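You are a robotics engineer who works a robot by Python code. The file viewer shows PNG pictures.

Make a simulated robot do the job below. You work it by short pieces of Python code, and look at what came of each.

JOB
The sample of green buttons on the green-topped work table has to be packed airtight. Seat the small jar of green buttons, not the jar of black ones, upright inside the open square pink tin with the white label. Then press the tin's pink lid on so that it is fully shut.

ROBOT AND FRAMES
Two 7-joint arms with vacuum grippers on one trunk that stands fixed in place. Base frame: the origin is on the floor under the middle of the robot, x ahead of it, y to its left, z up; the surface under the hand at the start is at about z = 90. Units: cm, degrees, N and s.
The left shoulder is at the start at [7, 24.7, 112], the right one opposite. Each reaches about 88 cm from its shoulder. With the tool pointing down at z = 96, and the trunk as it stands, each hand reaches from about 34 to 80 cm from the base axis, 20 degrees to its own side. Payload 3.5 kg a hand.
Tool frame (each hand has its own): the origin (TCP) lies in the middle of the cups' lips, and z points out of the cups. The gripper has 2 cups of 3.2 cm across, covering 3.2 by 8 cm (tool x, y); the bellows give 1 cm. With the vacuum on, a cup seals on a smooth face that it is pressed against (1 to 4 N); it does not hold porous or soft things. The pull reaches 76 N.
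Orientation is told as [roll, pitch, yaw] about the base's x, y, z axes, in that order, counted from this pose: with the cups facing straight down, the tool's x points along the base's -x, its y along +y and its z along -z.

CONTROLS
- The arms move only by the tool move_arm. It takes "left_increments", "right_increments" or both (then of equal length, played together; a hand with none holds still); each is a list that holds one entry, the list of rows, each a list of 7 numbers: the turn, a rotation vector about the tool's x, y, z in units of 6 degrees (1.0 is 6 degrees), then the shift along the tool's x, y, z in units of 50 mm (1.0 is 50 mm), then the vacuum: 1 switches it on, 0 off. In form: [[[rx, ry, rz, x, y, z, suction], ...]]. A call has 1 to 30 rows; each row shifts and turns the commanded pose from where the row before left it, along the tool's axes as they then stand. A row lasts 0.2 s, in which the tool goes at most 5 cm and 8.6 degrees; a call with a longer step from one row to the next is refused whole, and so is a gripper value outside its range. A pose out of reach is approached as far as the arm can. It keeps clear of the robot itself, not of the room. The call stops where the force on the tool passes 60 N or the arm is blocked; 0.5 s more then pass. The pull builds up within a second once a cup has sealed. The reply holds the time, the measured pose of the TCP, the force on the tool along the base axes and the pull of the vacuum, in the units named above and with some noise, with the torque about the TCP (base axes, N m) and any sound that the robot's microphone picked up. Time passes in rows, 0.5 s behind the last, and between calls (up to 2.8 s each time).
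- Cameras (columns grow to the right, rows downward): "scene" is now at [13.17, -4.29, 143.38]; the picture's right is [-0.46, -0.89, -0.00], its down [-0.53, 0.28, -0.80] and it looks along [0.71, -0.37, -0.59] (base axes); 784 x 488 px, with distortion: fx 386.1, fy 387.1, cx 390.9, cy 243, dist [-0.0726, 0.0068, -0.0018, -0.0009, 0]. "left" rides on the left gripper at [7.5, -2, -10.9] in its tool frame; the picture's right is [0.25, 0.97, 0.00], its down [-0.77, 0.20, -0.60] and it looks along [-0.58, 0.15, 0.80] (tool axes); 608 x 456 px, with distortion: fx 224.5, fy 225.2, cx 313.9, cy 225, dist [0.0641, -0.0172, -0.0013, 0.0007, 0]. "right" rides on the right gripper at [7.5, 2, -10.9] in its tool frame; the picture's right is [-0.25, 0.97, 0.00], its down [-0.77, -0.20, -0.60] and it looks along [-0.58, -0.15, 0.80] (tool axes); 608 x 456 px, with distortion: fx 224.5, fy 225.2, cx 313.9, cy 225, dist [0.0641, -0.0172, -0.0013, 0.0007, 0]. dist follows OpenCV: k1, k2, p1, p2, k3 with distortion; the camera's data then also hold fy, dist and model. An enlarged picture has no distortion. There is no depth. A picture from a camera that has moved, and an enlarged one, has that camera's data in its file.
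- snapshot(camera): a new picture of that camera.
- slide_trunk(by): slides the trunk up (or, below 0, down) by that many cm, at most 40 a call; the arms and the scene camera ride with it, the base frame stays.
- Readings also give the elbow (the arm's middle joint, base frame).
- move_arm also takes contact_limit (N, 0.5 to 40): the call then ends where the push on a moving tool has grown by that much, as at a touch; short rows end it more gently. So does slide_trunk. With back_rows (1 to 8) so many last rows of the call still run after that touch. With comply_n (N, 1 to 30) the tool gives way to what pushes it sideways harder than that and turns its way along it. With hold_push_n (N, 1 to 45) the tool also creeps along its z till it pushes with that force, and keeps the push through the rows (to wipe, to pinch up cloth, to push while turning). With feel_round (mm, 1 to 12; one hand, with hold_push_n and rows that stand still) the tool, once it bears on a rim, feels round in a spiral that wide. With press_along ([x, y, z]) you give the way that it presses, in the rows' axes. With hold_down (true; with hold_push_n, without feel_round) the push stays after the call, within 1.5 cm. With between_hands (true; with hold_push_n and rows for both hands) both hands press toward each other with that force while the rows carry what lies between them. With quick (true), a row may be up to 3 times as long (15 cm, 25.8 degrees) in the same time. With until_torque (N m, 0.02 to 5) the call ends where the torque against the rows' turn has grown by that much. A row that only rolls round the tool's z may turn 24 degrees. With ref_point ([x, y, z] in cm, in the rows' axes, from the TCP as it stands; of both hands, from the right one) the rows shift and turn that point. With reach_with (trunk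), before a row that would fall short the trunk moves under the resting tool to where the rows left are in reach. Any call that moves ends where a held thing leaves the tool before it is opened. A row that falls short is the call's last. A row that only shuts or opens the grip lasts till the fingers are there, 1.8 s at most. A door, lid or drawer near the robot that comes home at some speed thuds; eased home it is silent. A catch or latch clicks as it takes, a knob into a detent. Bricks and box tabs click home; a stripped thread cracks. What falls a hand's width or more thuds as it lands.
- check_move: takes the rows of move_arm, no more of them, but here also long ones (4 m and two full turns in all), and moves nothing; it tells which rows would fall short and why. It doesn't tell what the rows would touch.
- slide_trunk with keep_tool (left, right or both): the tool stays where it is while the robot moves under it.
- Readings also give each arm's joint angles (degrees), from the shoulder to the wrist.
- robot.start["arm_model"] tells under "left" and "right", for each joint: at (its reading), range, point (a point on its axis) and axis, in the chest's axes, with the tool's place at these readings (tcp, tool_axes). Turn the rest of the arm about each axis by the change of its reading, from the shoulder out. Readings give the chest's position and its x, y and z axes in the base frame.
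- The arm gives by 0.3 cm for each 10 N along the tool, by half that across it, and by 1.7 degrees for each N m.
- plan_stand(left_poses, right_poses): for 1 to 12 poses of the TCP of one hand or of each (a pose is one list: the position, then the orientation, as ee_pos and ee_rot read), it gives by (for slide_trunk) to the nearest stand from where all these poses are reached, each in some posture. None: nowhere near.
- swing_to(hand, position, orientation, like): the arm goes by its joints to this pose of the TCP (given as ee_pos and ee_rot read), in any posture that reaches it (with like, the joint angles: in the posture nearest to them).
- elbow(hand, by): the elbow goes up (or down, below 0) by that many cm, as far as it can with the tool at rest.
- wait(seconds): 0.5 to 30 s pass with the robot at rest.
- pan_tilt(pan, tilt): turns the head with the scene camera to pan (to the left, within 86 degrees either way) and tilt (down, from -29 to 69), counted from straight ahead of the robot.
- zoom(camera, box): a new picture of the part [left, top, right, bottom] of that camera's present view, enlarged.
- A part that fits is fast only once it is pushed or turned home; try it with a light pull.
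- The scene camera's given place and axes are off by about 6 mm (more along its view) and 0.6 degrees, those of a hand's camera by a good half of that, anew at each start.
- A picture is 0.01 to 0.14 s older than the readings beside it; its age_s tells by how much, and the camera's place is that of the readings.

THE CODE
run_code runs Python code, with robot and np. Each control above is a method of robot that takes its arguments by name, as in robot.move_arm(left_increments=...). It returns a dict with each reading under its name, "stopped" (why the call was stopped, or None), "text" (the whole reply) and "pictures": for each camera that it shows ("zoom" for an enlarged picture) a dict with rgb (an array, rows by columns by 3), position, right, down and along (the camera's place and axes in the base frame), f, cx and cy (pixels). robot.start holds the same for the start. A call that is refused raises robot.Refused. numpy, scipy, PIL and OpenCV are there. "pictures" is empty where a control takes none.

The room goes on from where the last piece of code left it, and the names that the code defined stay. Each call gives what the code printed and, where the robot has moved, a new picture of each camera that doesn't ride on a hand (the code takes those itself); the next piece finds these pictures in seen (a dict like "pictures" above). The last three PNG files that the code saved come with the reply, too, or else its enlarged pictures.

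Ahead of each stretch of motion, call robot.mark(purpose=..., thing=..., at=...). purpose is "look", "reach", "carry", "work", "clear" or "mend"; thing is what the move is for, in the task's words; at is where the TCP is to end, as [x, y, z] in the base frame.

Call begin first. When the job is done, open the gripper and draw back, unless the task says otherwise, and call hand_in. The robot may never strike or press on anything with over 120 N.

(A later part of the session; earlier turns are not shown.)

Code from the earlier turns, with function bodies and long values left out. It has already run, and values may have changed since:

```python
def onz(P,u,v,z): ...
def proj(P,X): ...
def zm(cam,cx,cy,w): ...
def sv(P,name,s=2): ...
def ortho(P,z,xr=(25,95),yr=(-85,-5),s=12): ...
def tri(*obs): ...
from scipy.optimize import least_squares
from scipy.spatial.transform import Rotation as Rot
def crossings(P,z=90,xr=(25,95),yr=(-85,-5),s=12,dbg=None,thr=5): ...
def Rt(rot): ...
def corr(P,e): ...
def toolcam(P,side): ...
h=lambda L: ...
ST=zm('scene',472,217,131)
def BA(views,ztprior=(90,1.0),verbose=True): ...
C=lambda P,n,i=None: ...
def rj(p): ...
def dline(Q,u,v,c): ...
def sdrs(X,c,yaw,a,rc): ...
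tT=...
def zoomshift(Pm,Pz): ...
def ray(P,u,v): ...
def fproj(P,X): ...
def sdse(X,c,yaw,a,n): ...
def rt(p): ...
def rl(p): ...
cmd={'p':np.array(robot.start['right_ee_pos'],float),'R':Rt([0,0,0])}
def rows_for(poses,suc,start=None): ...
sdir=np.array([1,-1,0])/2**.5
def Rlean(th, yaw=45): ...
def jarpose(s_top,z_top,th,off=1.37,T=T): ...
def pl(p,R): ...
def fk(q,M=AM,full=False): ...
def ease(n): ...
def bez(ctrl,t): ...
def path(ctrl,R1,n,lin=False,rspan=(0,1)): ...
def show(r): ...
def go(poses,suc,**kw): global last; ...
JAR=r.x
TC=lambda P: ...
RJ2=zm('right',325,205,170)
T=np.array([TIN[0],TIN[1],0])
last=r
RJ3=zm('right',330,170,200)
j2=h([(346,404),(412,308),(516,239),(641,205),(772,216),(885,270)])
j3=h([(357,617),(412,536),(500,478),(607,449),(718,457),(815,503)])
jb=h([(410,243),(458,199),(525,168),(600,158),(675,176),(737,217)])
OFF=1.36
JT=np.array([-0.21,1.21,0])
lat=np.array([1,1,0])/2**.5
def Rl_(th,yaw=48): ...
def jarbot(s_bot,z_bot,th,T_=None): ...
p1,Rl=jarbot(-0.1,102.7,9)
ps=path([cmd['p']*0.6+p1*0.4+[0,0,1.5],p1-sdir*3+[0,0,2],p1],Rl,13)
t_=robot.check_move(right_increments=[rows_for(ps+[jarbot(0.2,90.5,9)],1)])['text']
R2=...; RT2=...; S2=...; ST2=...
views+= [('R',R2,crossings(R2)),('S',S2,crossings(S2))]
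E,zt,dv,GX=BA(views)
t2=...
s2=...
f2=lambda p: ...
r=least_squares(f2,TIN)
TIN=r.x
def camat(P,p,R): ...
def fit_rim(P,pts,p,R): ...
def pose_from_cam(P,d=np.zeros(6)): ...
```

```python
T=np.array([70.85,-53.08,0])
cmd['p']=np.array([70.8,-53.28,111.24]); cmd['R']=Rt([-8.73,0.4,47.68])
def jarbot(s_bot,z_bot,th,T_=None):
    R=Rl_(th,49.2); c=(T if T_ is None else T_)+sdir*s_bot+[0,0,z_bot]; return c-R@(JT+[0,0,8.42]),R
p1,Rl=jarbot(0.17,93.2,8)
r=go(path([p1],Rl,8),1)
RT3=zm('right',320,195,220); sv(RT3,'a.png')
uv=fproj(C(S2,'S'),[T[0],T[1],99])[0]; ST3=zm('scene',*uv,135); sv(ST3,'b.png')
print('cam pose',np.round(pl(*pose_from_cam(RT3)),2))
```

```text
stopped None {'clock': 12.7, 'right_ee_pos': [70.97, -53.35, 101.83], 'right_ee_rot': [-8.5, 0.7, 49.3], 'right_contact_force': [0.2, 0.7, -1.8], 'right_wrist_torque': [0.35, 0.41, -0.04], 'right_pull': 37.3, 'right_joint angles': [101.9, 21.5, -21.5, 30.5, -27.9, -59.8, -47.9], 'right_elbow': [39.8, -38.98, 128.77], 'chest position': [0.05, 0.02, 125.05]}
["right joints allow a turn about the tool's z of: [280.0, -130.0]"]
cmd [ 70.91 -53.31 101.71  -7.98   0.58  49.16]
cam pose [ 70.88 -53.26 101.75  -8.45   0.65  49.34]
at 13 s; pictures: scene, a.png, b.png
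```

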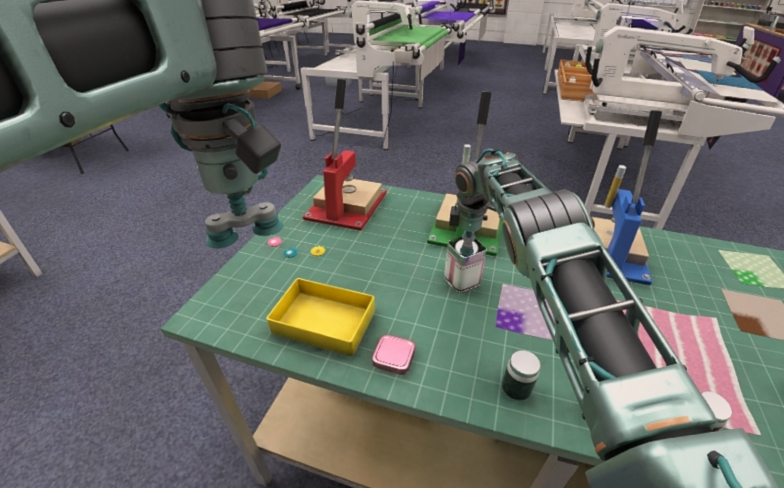

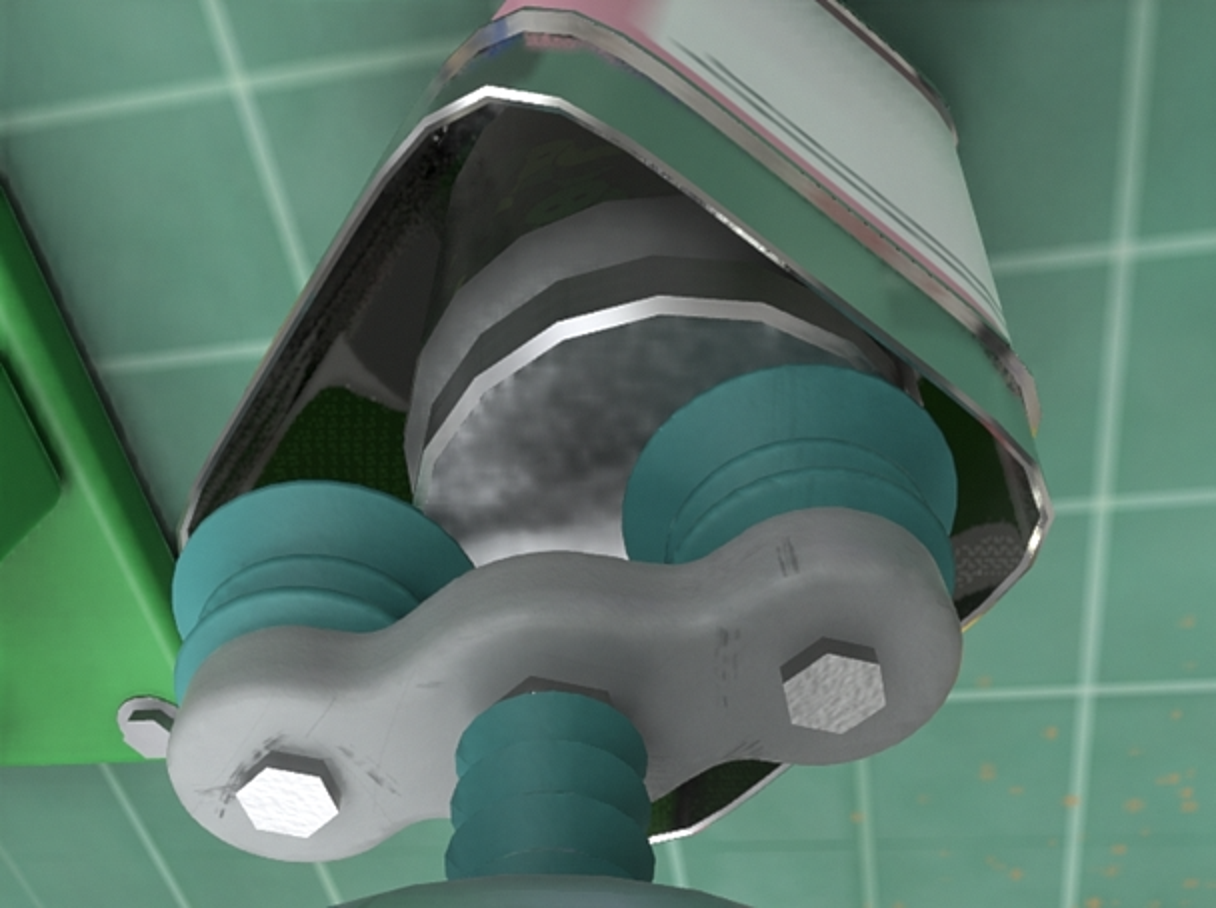

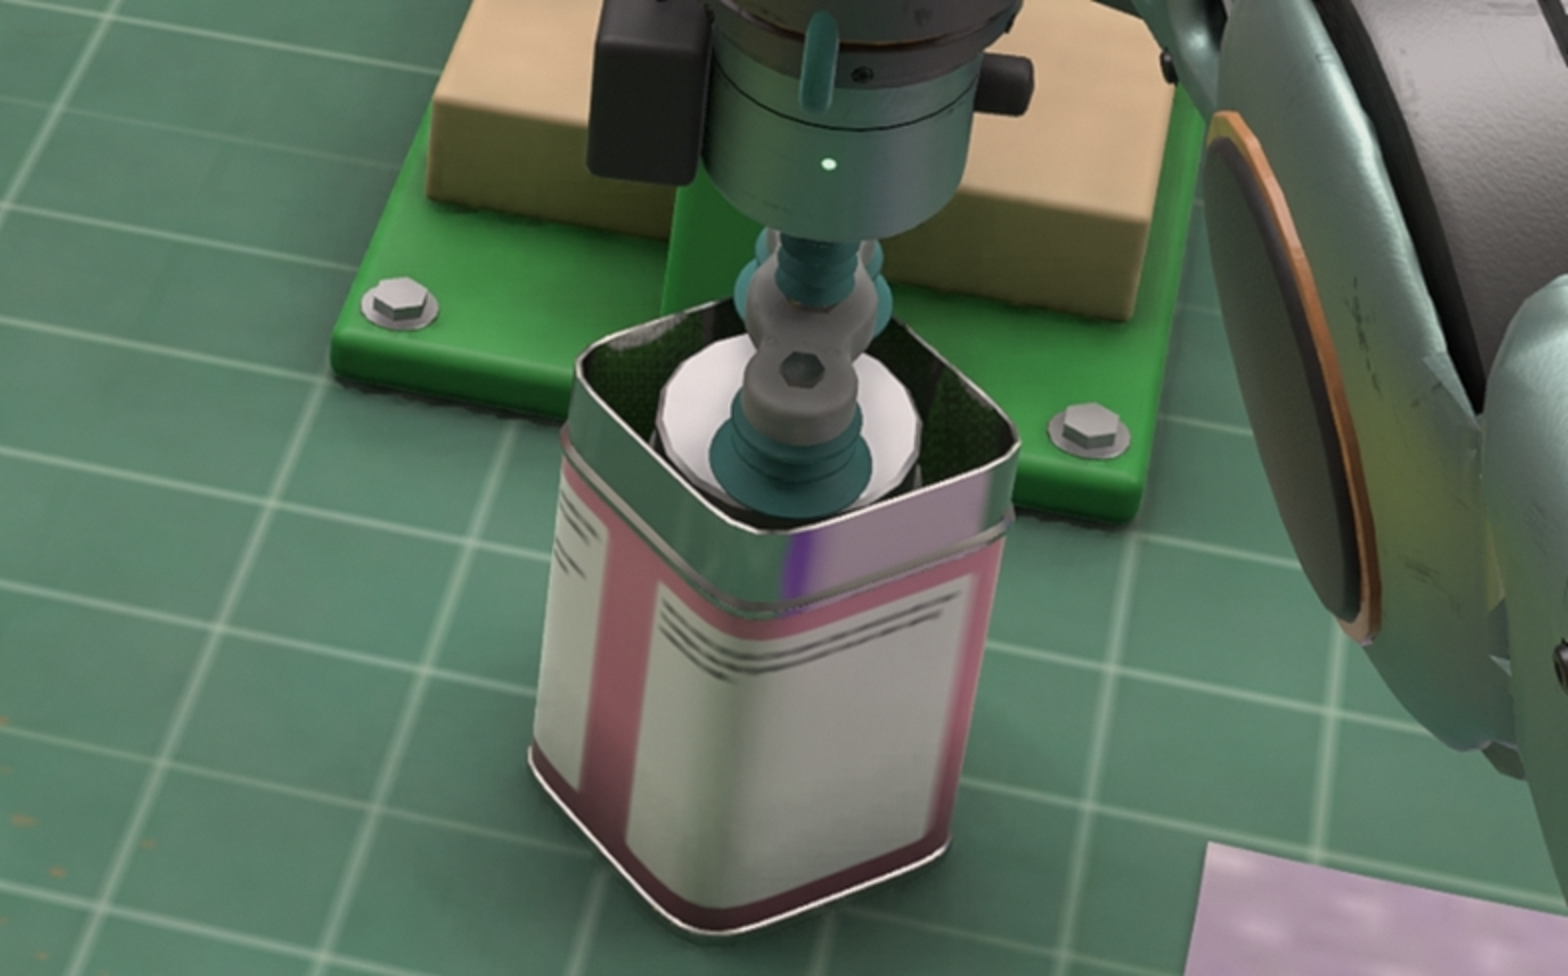

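```python
t3=h([(183,538),(197,493),(255,390),(320,280),(380,180),(428,127),(490,93),(552,102),(630,147),(720,212),(800,277),(900,352),(990,421),(1033,467),(1047,514),(1030,561),(990,602),(962,626),(780,770),(735,803),(690,832),(655,838)])
pc,Rc=pose_from_cam(RT3)
x,s_=fit_rim(RT3,t3,pc,Rc); print(x,s_)
for nm,v in (('jar top',JT),('free cup',[0.07,-2.37,0]),('jar bottom',JT+[0,0,8.42])):
    d=pc+Rc@v-np.r_[x[:2],0]; print(nm,'s',(d@sdir).round(2),'lat',(d@lat).round(2),'z',d[2].round(2))
```

```text
[ 70.7530534  -53.02174364  -0.17382094 101.37761499] 0.022996548856852504
jar top s -0.95 lat 0.04 z 101.57
free cup s 2.6 lat 0.03 z 102.1
jar bottom s 0.29 lat 0.04 z 93.24
at 13 s; pictures: none, as the robot has not moved
```

```python
p0=cmd['p'].copy(); sh=-sdir*0.15-lat*0.03
ps=[(p0+sh*min(1,(i+1)/2)-[0,0,d],cmd['R']) for i,d in enumerate((0.25,0.55,0.85,1.2,1.55,1.9,2.2,2.4,2.6,2.8,3.0,3.2))]
r=go(ps,1,contact_limit=3)
RT4=zm('right',320,205,260); sv(RT4,'a.png')
ST4=zm('scene',*uv,135); sv(ST4,'b.png')
print('cam pose',np.round(pl(*pose_from_cam(RT4)),2))
```

```text
stopped stopped in row 2 (right hand): the force on the tool changed by as much as was asked; the commanded pose now lies on the row's line, as far along as the tool got {'clock': 13.7, 'right_ee_pos': [70.79, -53.32, 101.71], 'right_ee_rot': [-8.6, 0.6, 49.2], 'right_contact_force': [-0.2, -0.3, -2.2], 'right_wrist_torque': [0.33, 0.35, -0.04], 'right_pull': 37.8, 'right_joint angles': [102.2, 21.3, -22.1, 31.5, -28.2, -58.8, -47.8], 'right_elbow': [39.84, -39.31, 129.17], 'chest position': [-0.02, -0.04, 125.06]}
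["right joints allow a turn about the tool's z of: [280.0, -130.0]", "stopped in row 2 (right hand): the force on the tool changed by as much as was asked; the commanded pose now lies on the row's line, as far along as the tool got"]
cmd [ 70.79 -53.32 101.71  -8.6    0.6   49.2 ]
cam pose [ 70.77 -53.37 101.71  -8.67   0.51  49.3 ]
at 14 s; pictures: scene, a.png, b.png
```

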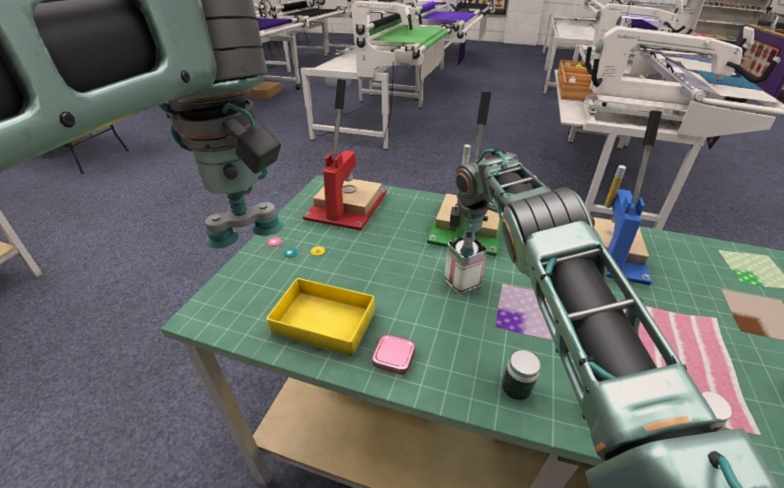

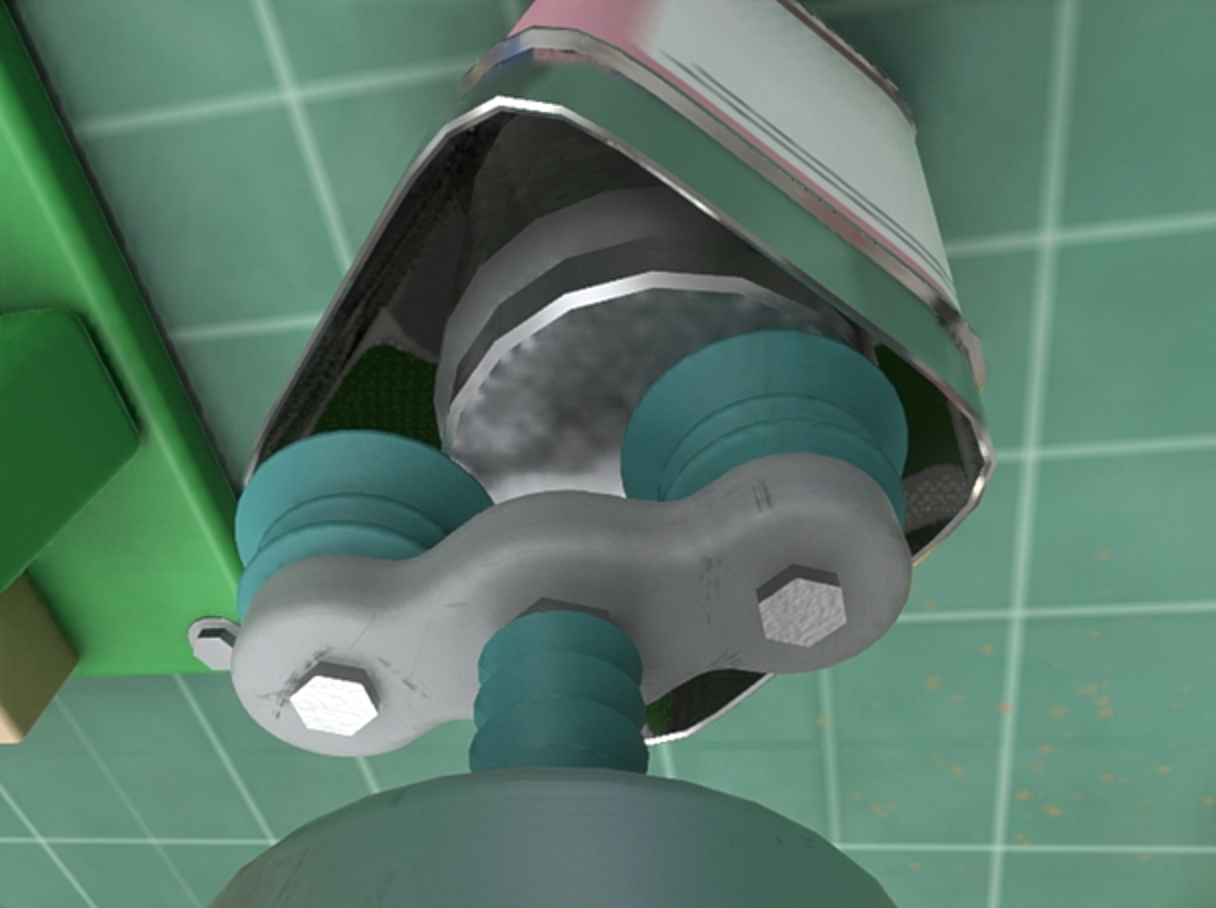

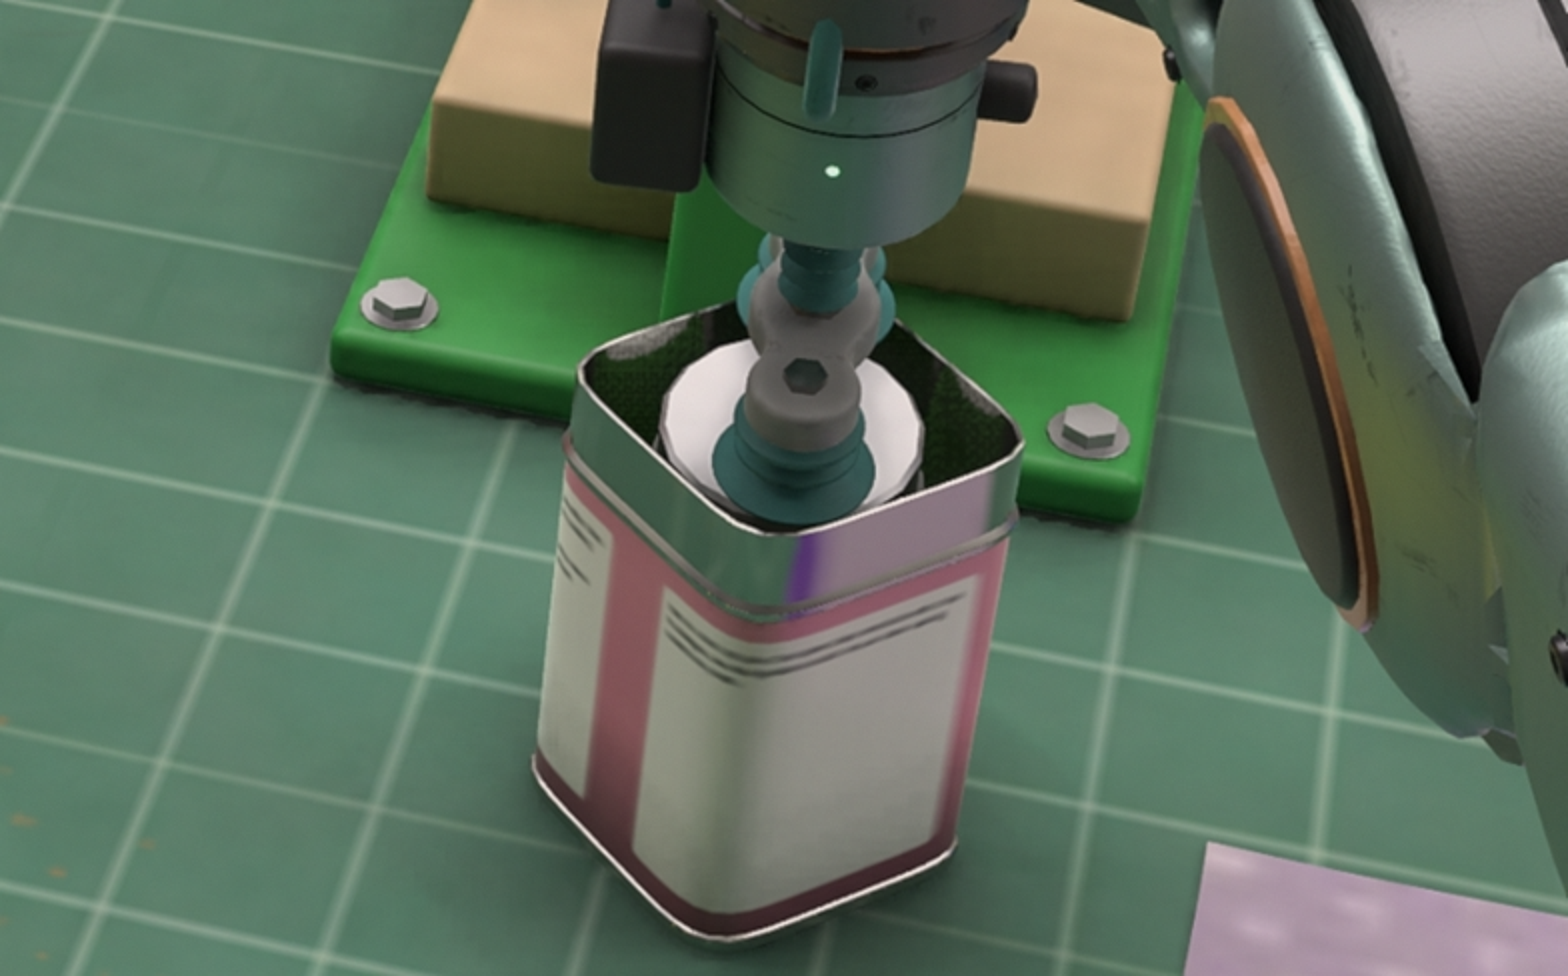

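```python
t4=h([(246,478),(260,438),(310,350),(365,258),(410,178),(450,131),(500,102),(553,110),(620,150),(700,207),(780,272),(860,337),(935,396),(977,432),(989,463),(975,505),(940,540),(915,560),(770,677),(730,705),(688,733),(650,741)])
pc,Rc=pose_from_cam(RT4)
x,s_=fit_rim(RT4,t4,pc,Rc); print(x,s_)
def rel(x,pc,Rc):
    Rz=Rot.from_euler('z',x[2],degrees=True).as_matrix()
    for nm,v in (('jar top',JT),('free cup',[0.07,-2.37,0]),('hold cup',[0.07,2.4,0]),('jar bottom',JT+[0,0,8.42])):
        d=Rz.T@(pc+Rc@v-np.r_[x[:2],0]); print(nm,'s',(d@sdir).round(2),'lat',(d@lat).round(2),'z',d[2].round(2))
rel(x,pc,Rc)
j4=h([(457,424),(497,357),(567,308),(652,287),(740,293),(812,331)])
r=least_squares(lambda p:[np.linalg.norm(onz(TC(RT4),u,v,0)[:2]-p[:2])-JAR[3] for u,v in j4],[0,1.4]);print('tool',r.x,r.fun.std())
b3=h([(531,763),(560,808),(620,870),(665,918),(705,934),(750,926),(840,893),(920,863),(945,850)])
b4=h([(534,769),(565,812),(630,876),(678,924),(718,940),(765,931),(850,897),(930,865),(953,850)])
r3=h([(578,370),(592,349),(650,323),(720,301),(900,319),(960,374),(1003,417),(1017,441),(1005,462),(900,499),(810,527),(775,533),(735,521),(660,459),(590,394)])
r4=h([(581,374),(595,353),(650,327),(725,303),(903,322),(963,375),(1008,418),(1022,442),(1009,462),(903,500),(815,529),(780,535),(740,524),(665,463),(594,398)])
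for P,b,t in ((ST3,b3,r3),(ST4,b4,r4)):
    Q=C(dict(P,position=S2['position'],right=S2['right'],down=S2['down'],along=S2['along']),'S',5)
    print(least_squares(lambda p:sdse([onz(Q,u,v,zt+.25) for u,v in b],p[:2],p[2],TIN[3]+.1,TIN[4]),TIN[:3]).x.round(2),least_squares(lambda p:sdse([onz(Q,u,v,TIN[5]) for u,v in t],p[:2],p[2],TIN[3],TIN[4]),TIN[:3]).x.round(2))
```

```text
[ 70.67709922 -53.10917089  -0.20082342 101.45136824] 0.045814502663098354
jar top s -0.96 lat -0.0 z 101.52
free cup s 2.59 lat -0.0 z 102.07
hold cup s -2.11 lat -0.38 z 101.35
jar bottom s 0.31 lat 0.02 z 93.2
tool [-0.19686407  1.19284809] 0.01888332434924263
[ 70.95 -53.13  -1.  ] [ 70.81 -53.09  -0.64]
[ 70.75 -53.18   0.99] [ 70.72 -53.11   0.18]
at 14 s; pictures: none, as the robot has not moved
```

```python
cmd['p']=np.array([70.78,-53.34,101.71]); cmd['R']=Rc
p0=cmd['p'].copy(); sh=sdir*0.07
ps=[(p0+sh-[0,0,d],cmd['R']) for i,d in enumerate((0.2,0.5,0.85,1.2,1.55,1.9,2.2,2.4,2.6,2.8,3.0,3.2))]
r=go(ps,1,contact_limit=5)
RT5=zm('right',320,205,260); sv(RT5,'a.png')
ST5=zm('scene',*uv,135); sv(ST5,'b.png')
print('cam pose',np.round(pl(*pose_from_cam(RT5)),2))
```

```text
stopped stopped in row 5 (right hand): the force on the tool changed by as much as was asked; the commanded pose now lies on the row's line, as far along as the tool got {'clock': 15.2, 'right_ee_pos': [70.86, -53.23, 100.84], 'right_ee_rot': [-9.1, 0.6, 49.2], 'right_contact_force': [-0.5, 0.9, -2.6], 'right_wrist_torque': [0.18, 0.11, -0.03], 'right_pull': 37.8, 'right_joint angles': [101.5, 21.1, -22.4, 31.8, -28.0, -57.5, -47.7], 'right_elbow': [39.9, -38.5, 128.48], 'chest position': [0.01, -0.05, 125.05]}
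["right joints allow a turn about the tool's z of: [280.0, -130.0]", "stopped in row 5 (right hand): the force on the tool changed by as much as was asked; the commanded pose now lies on the row's line, as far along as the tool got"]
cmd [ 70.86 -53.23 100.84  -9.1    0.6   49.2 ]
cam pose [ 70.86 -53.39 100.82  -9.09   0.58  49.33]
at 15 s; pictures: scene, a.png, b.png
```

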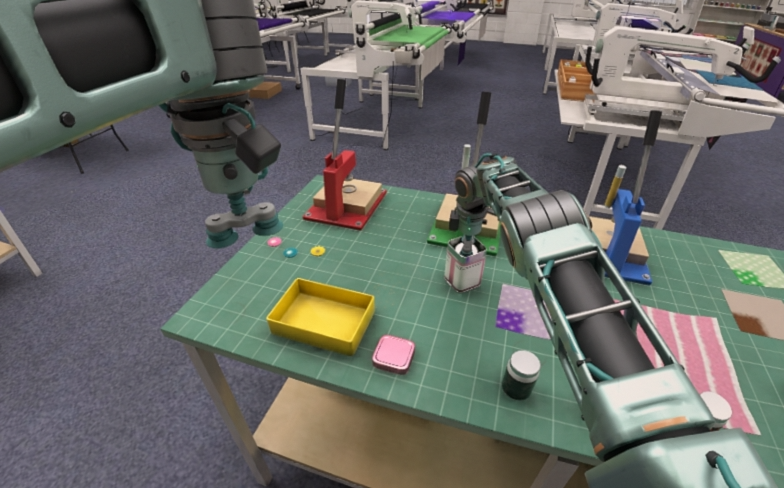

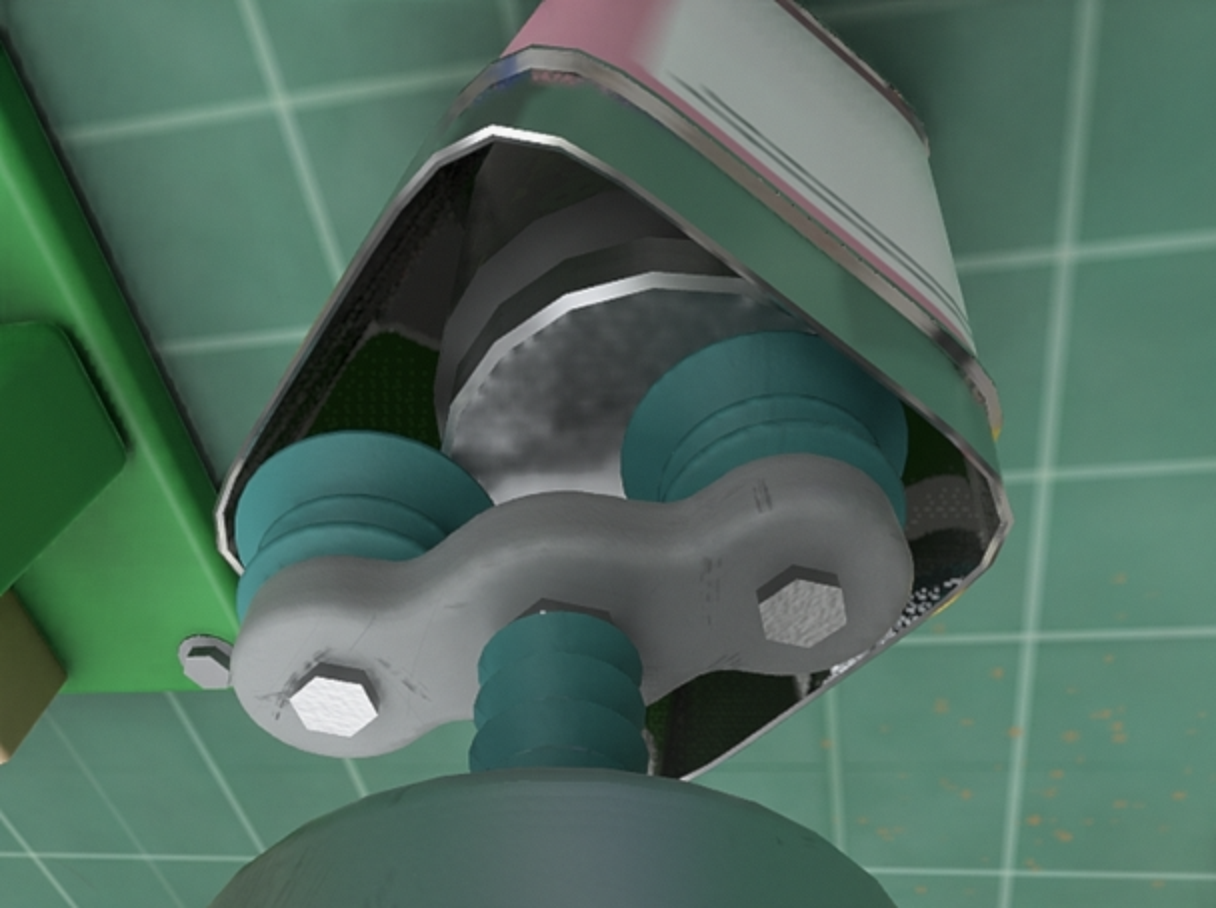

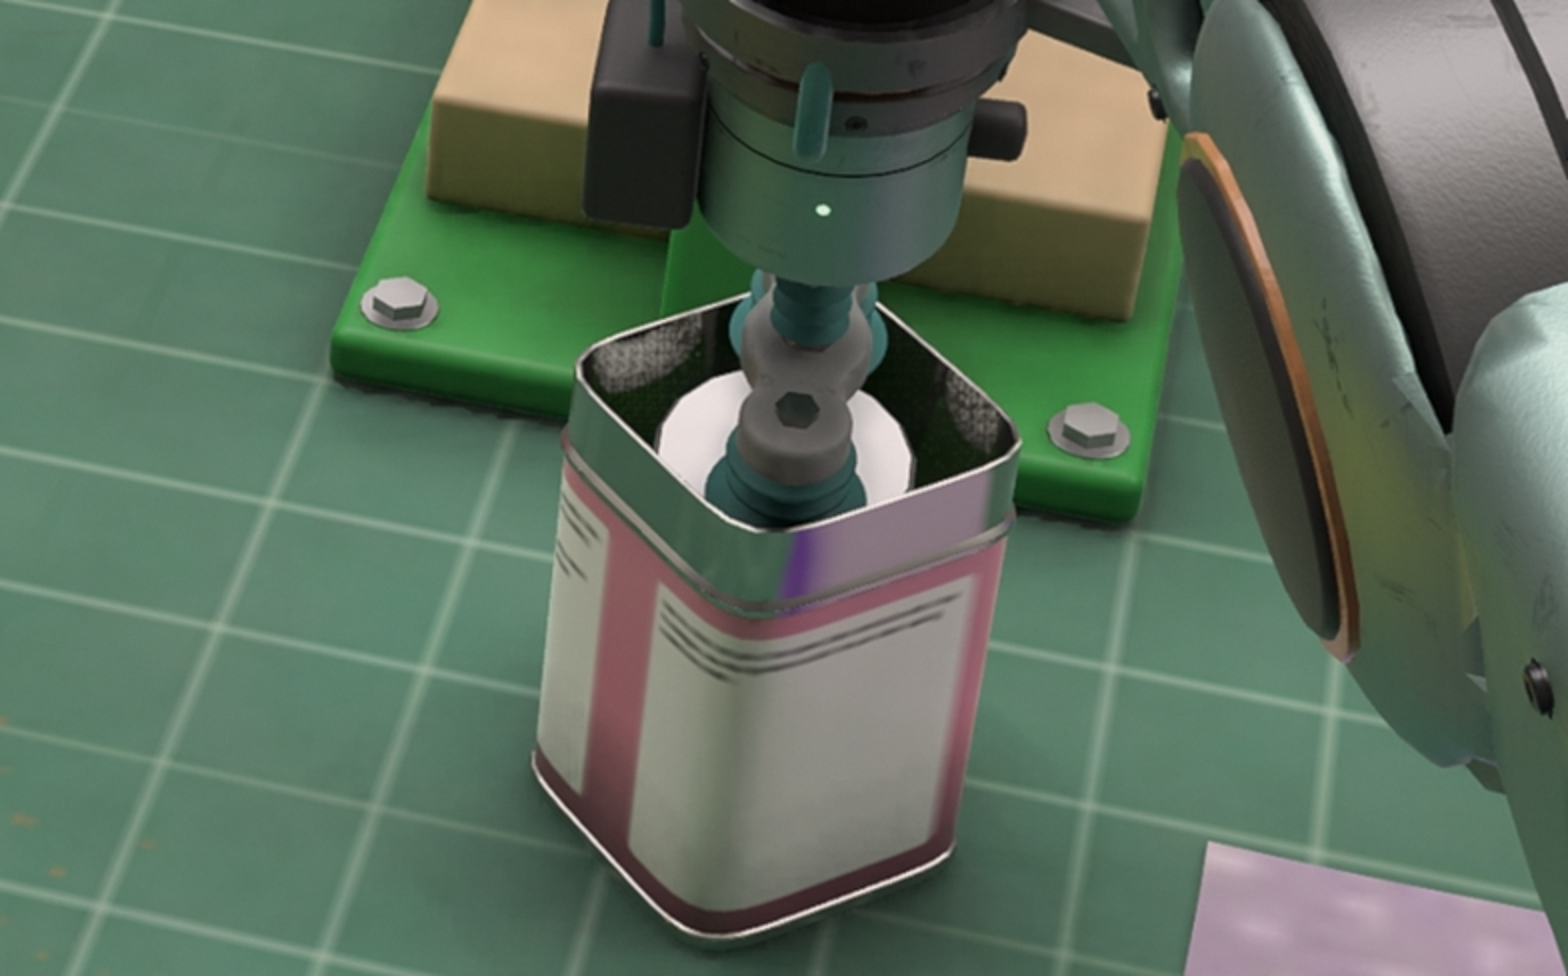

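```python
t5=h([(243,572),(226,551),(220,514),(236,468),(290,378),(350,280),(398,205),(440,162),(492,133),(548,141),(615,178),(700,238),(790,309),(880,380),(950,434),(992,477),(1007,520),(992,562),(955,597),(900,635),(800,702),(735,747),(685,777)])
pc,Rc=pose_from_cam(RT5)
x,s_=fit_rim(RT5,t5,pc,Rc); print(x,s_); rel(x,pc,Rc)
def onplane(Q,u,v,c,n):
    o,d=ray(Q,u,v); return o+d*((c-o)@n)/(d@n)
def fit6(obs,x0,a=None):
    def f(x):
        R=Rot.from_euler('zyx',x[3:6],degrees=True).as_matrix()
        return np.concatenate([sdse([R.T@(onplane(Q,u,v,x[:3]+R[:,2]*dz_,R[:,2])-x[:3]) for u,v in pts],[0,0],0,TIN[3]+da,TIN[4]) for Q,pts,dz_,da in obs])
    r=least_squares(f,x0); return r.x.round(2),r.fun.std()
print(fit6([(camat(RT5,pc,Rc),t5,0,0)],[x[0],x[1],x[3],0,0,0]))
print(fit6([(camat(RT3,*pose_from_cam(RT3)),t3,0,0)],[x[0],x[1],x[3],0,0,0]))
A=zm('right',268,215,104); sv(A,'a.png')
print(last['text'])
```

```text
[ 70.70158671 -53.09227215  -1.41826491 101.43209141] 0.0350890930737202
jar top s -0.89 lat -0.0 z 100.62
free cup s 2.66 lat 0.08 z 101.19
hold cup s -2.03 lat -0.4 z 100.44
jar bottom s 0.44 lat 0.05 z 92.31
(array([ 70.66, -53.11, 101.49,  -1.  ,   1.6 ,  -0.49]), np.float64(0.021824986258005556))
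(array([ 70.75, -53.03, 101.38,  -0.09,   0.33,   0.1 ]), np.float64(0.022286274050500012))
clock: 15.2
left_ee_pos: [50.37, -4.85, 133.21]
left_ee_rot: [0.1, 0.1, 0.0]
left_contact_force: [0.3, 0.1, 0.6]
left_wrist_torque: [0.02, 0.01, 0.0]
left_pull: 0.1
left_joint angles: [152.9, -15.5, 42.8, 67.7, 45.4, -79.1, -0.3]
left_elbow: [24.66, 13.23, 154.22]
right_ee_pos: [70.86, -53.23, 100.84]
right_ee_rot: [-9.1, 0.6, 49.2]
right_contact_force: [-0.5, 0.9, -2.6]
right_wrist_torque: [0.18, 0.11, -0.03]
right_pull: 37.8
right_joint angles: [101.5, 21.1, -22.4, 31.8, -28.0, -57.5, -47.7]
right_elbow: [39.9, -38.5, 128.48]
right joints allow a turn about the tool's z of: [280.0, -130.0]
trunk travel left (down, up): [-74.7, 9.3]
chest position: [0.01, -0.05, 125.05]
chest axes: [[1.0, -0.0001, -0.0003], [0.0001, 1.0, 0.0002], [0.0003, -0.0002, 1.0]]
head pan, tilt: [-27.6, 36.5]
stopped in row 5 (right hand): the force on the tool changed by as much as was asked; the commanded pose now lies on the row's line, as far along as the tool got
at 15 s; pictures: a.png
```

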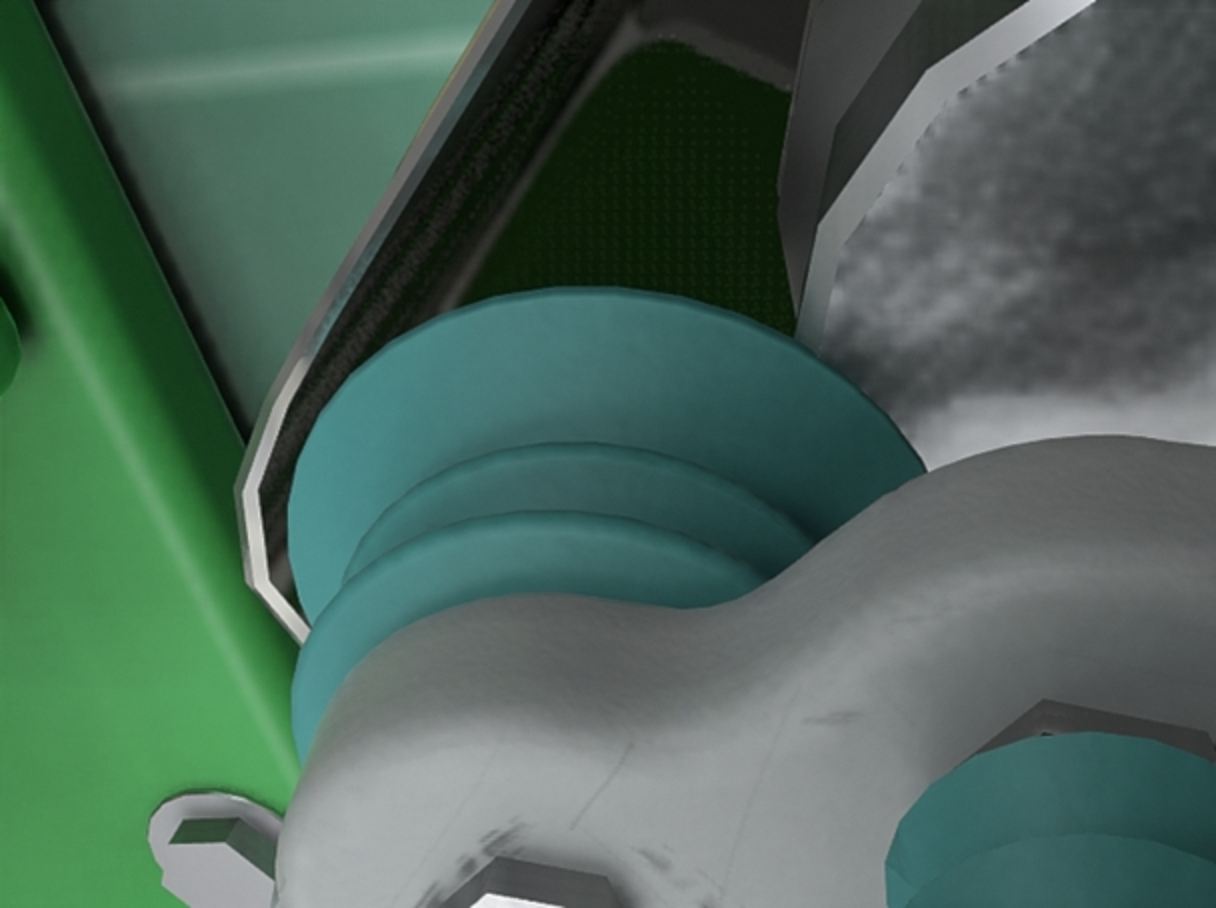

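```python
cmd['p']=np.array([70.86,-53.33,100.83]); cmd['R']=Rc
jc=cmd['p']+Rc@JT
Rn=Rot.from_euler('z',-1.2,degrees=True).as_matrix()@Rc
pn=jc-Rn@JT
r=go([(cmd['p']+[0,0,0.2],Rc),(pn+[0,0,0.25]-sdir*0.1-lat*0.02,Rn)],1)
RT6=zm('right',320,205,260); sv(RT6,'a.png')
ST6=zm('scene',*uv,135); sv(ST6,'b.png')
print('cam pose',np.round(pl(*pose_from_cam(RT6)),2))
```

```text
stopped None {'clock': 16.1, 'right_ee_pos': [71.01, -53.21, 101.13], 'right_ee_rot': [-8.5, 0.6, 48.3], 'right_contact_force': [-0.2, 0.4, -4.1], 'right_wrist_torque': [0.15, 0.18, -0.04], 'right_pull': 37.7, 'right_joint angles': [101.2, 21.6, -21.1, 30.5, -27.4, -59.2, -47.4], 'right_elbow': [39.84, -38.7, 128.67], 'chest position': [0.02, -0.04, 125.06]}
["right joints allow a turn about the tool's z of: [280.0, -130.0]"]
cmd [ 70.76 -53.29 101.08  -9.09   0.58  48.13]
cam pose [ 70.91 -53.18 101.02  -8.42   0.44  48.31]
at 16 s; pictures: scene, a.png, b.png
```

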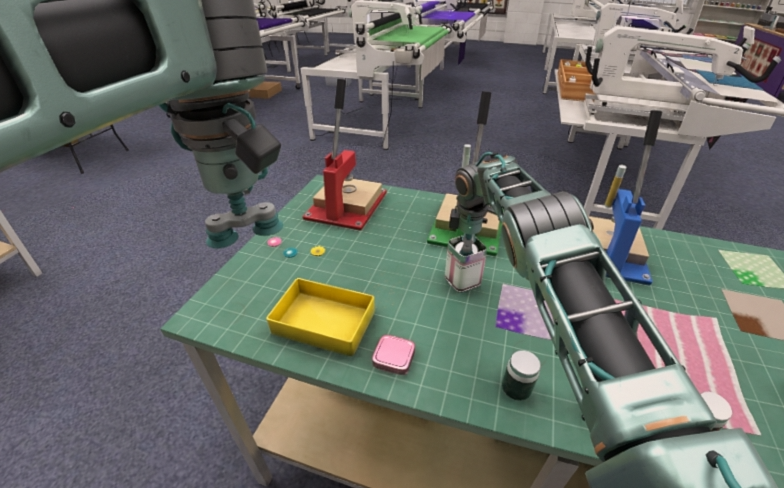

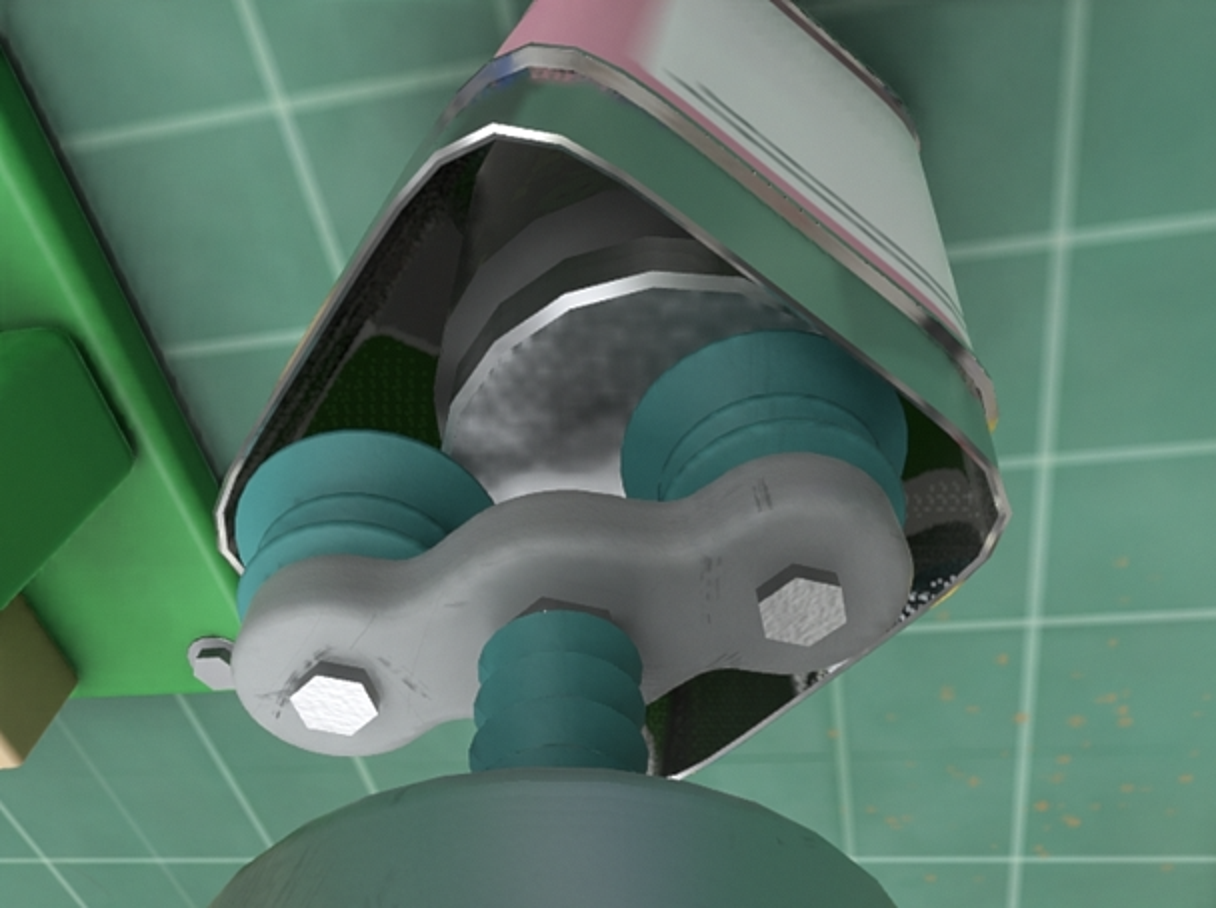

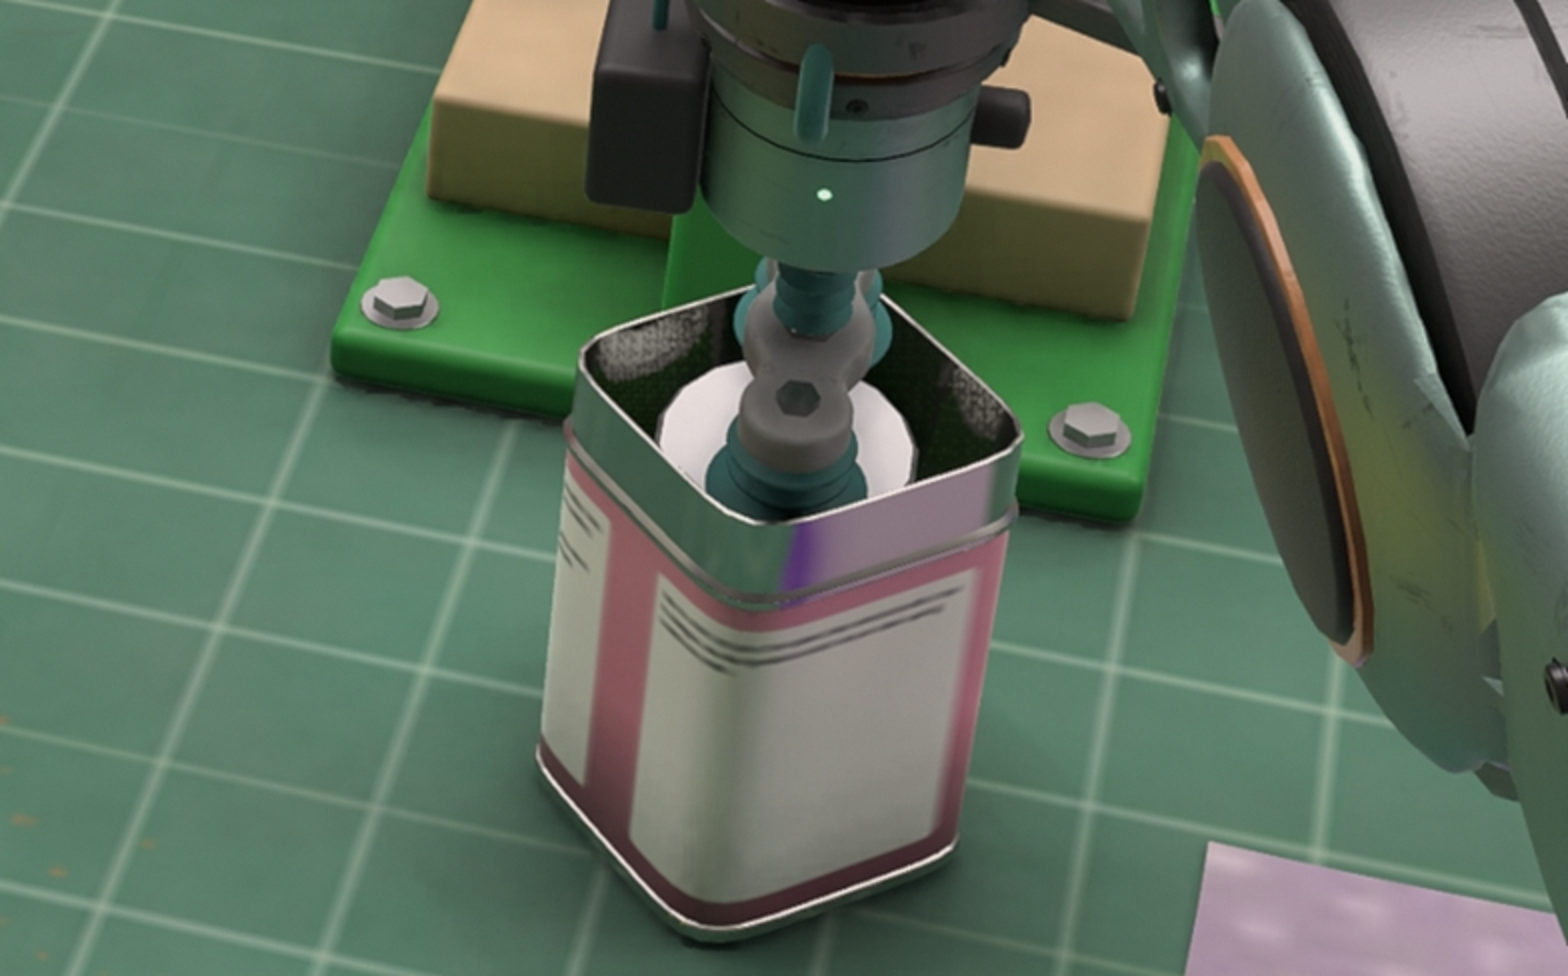

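```python
cmd['p']=np.array([70.93,-53.2,101.06]); cmd['R']=Rt([-8.45,0.5,48.3])
mv=np.array([-0.85,0.527,0])*3.2
p0=cmd['p'].copy()
robot.mark(purpose='carry',thing='jar of green buttons in the pink tin',at=[float(v) for v in p0+mv-[0,0,1.9]])
ps=[(p0+mv*u,cmd['R']) for u in ease(7)]
ps+=[(p0+mv-[0,0,d],cmd['R']) for d in (0.2,0.45,0.7,1.0,1.3,1.6,1.85,2.1,2.3)]
r=go(ps,1,contact_limit=16)
RT7=zm('right',320,205,260); sv(RT7,'a.png')
uv=fproj(C(S2,'S'),T+mv+[0,0,98])[0]
ST7=zm('scene',*uv,135); sv(ST7,'b.png')
print('cam pose',np.round(pl(*pose_from_cam(RT7)),2))
```

```text
stopped stopped in row 15 (right hand): the force on the tool changed by as much as was asked; the commanded pose now lies on the row's line, as far along as the tool got {'clock': 19.9, 'right_ee_pos': [68.17, -51.51, 100.6], 'right_ee_rot': [-8.9, 0.5, 48.1], 'right_contact_force': [1.7, -0.4, -0.4], 'right_wrist_torque': [0.19, 0.14, 0.0], 'right_pull': 37.7, 'right_joint angles': [108.7, 15.4, -30.1, 50.1, -30.3, -46.6, -46.2], 'right_elbow': [39.92, -35.4, 133.39], 'chest position': [-0.04, -0.0, 125.04]}
["right joints allow a turn about the tool's z of: [310.0, -160.0]", "stopped in row 15 (right hand): the force on the tool changed by as much as was asked; the commanded pose now lies on the row's line, as far along as the tool got"]
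cmd [ 68.17 -51.51 100.6   -8.9    0.5   48.1 ]
cam pose [ 68.09 -51.56 100.51  -8.76   0.52  48.19]
at 20 s; pictures: scene, a.png, b.png
```

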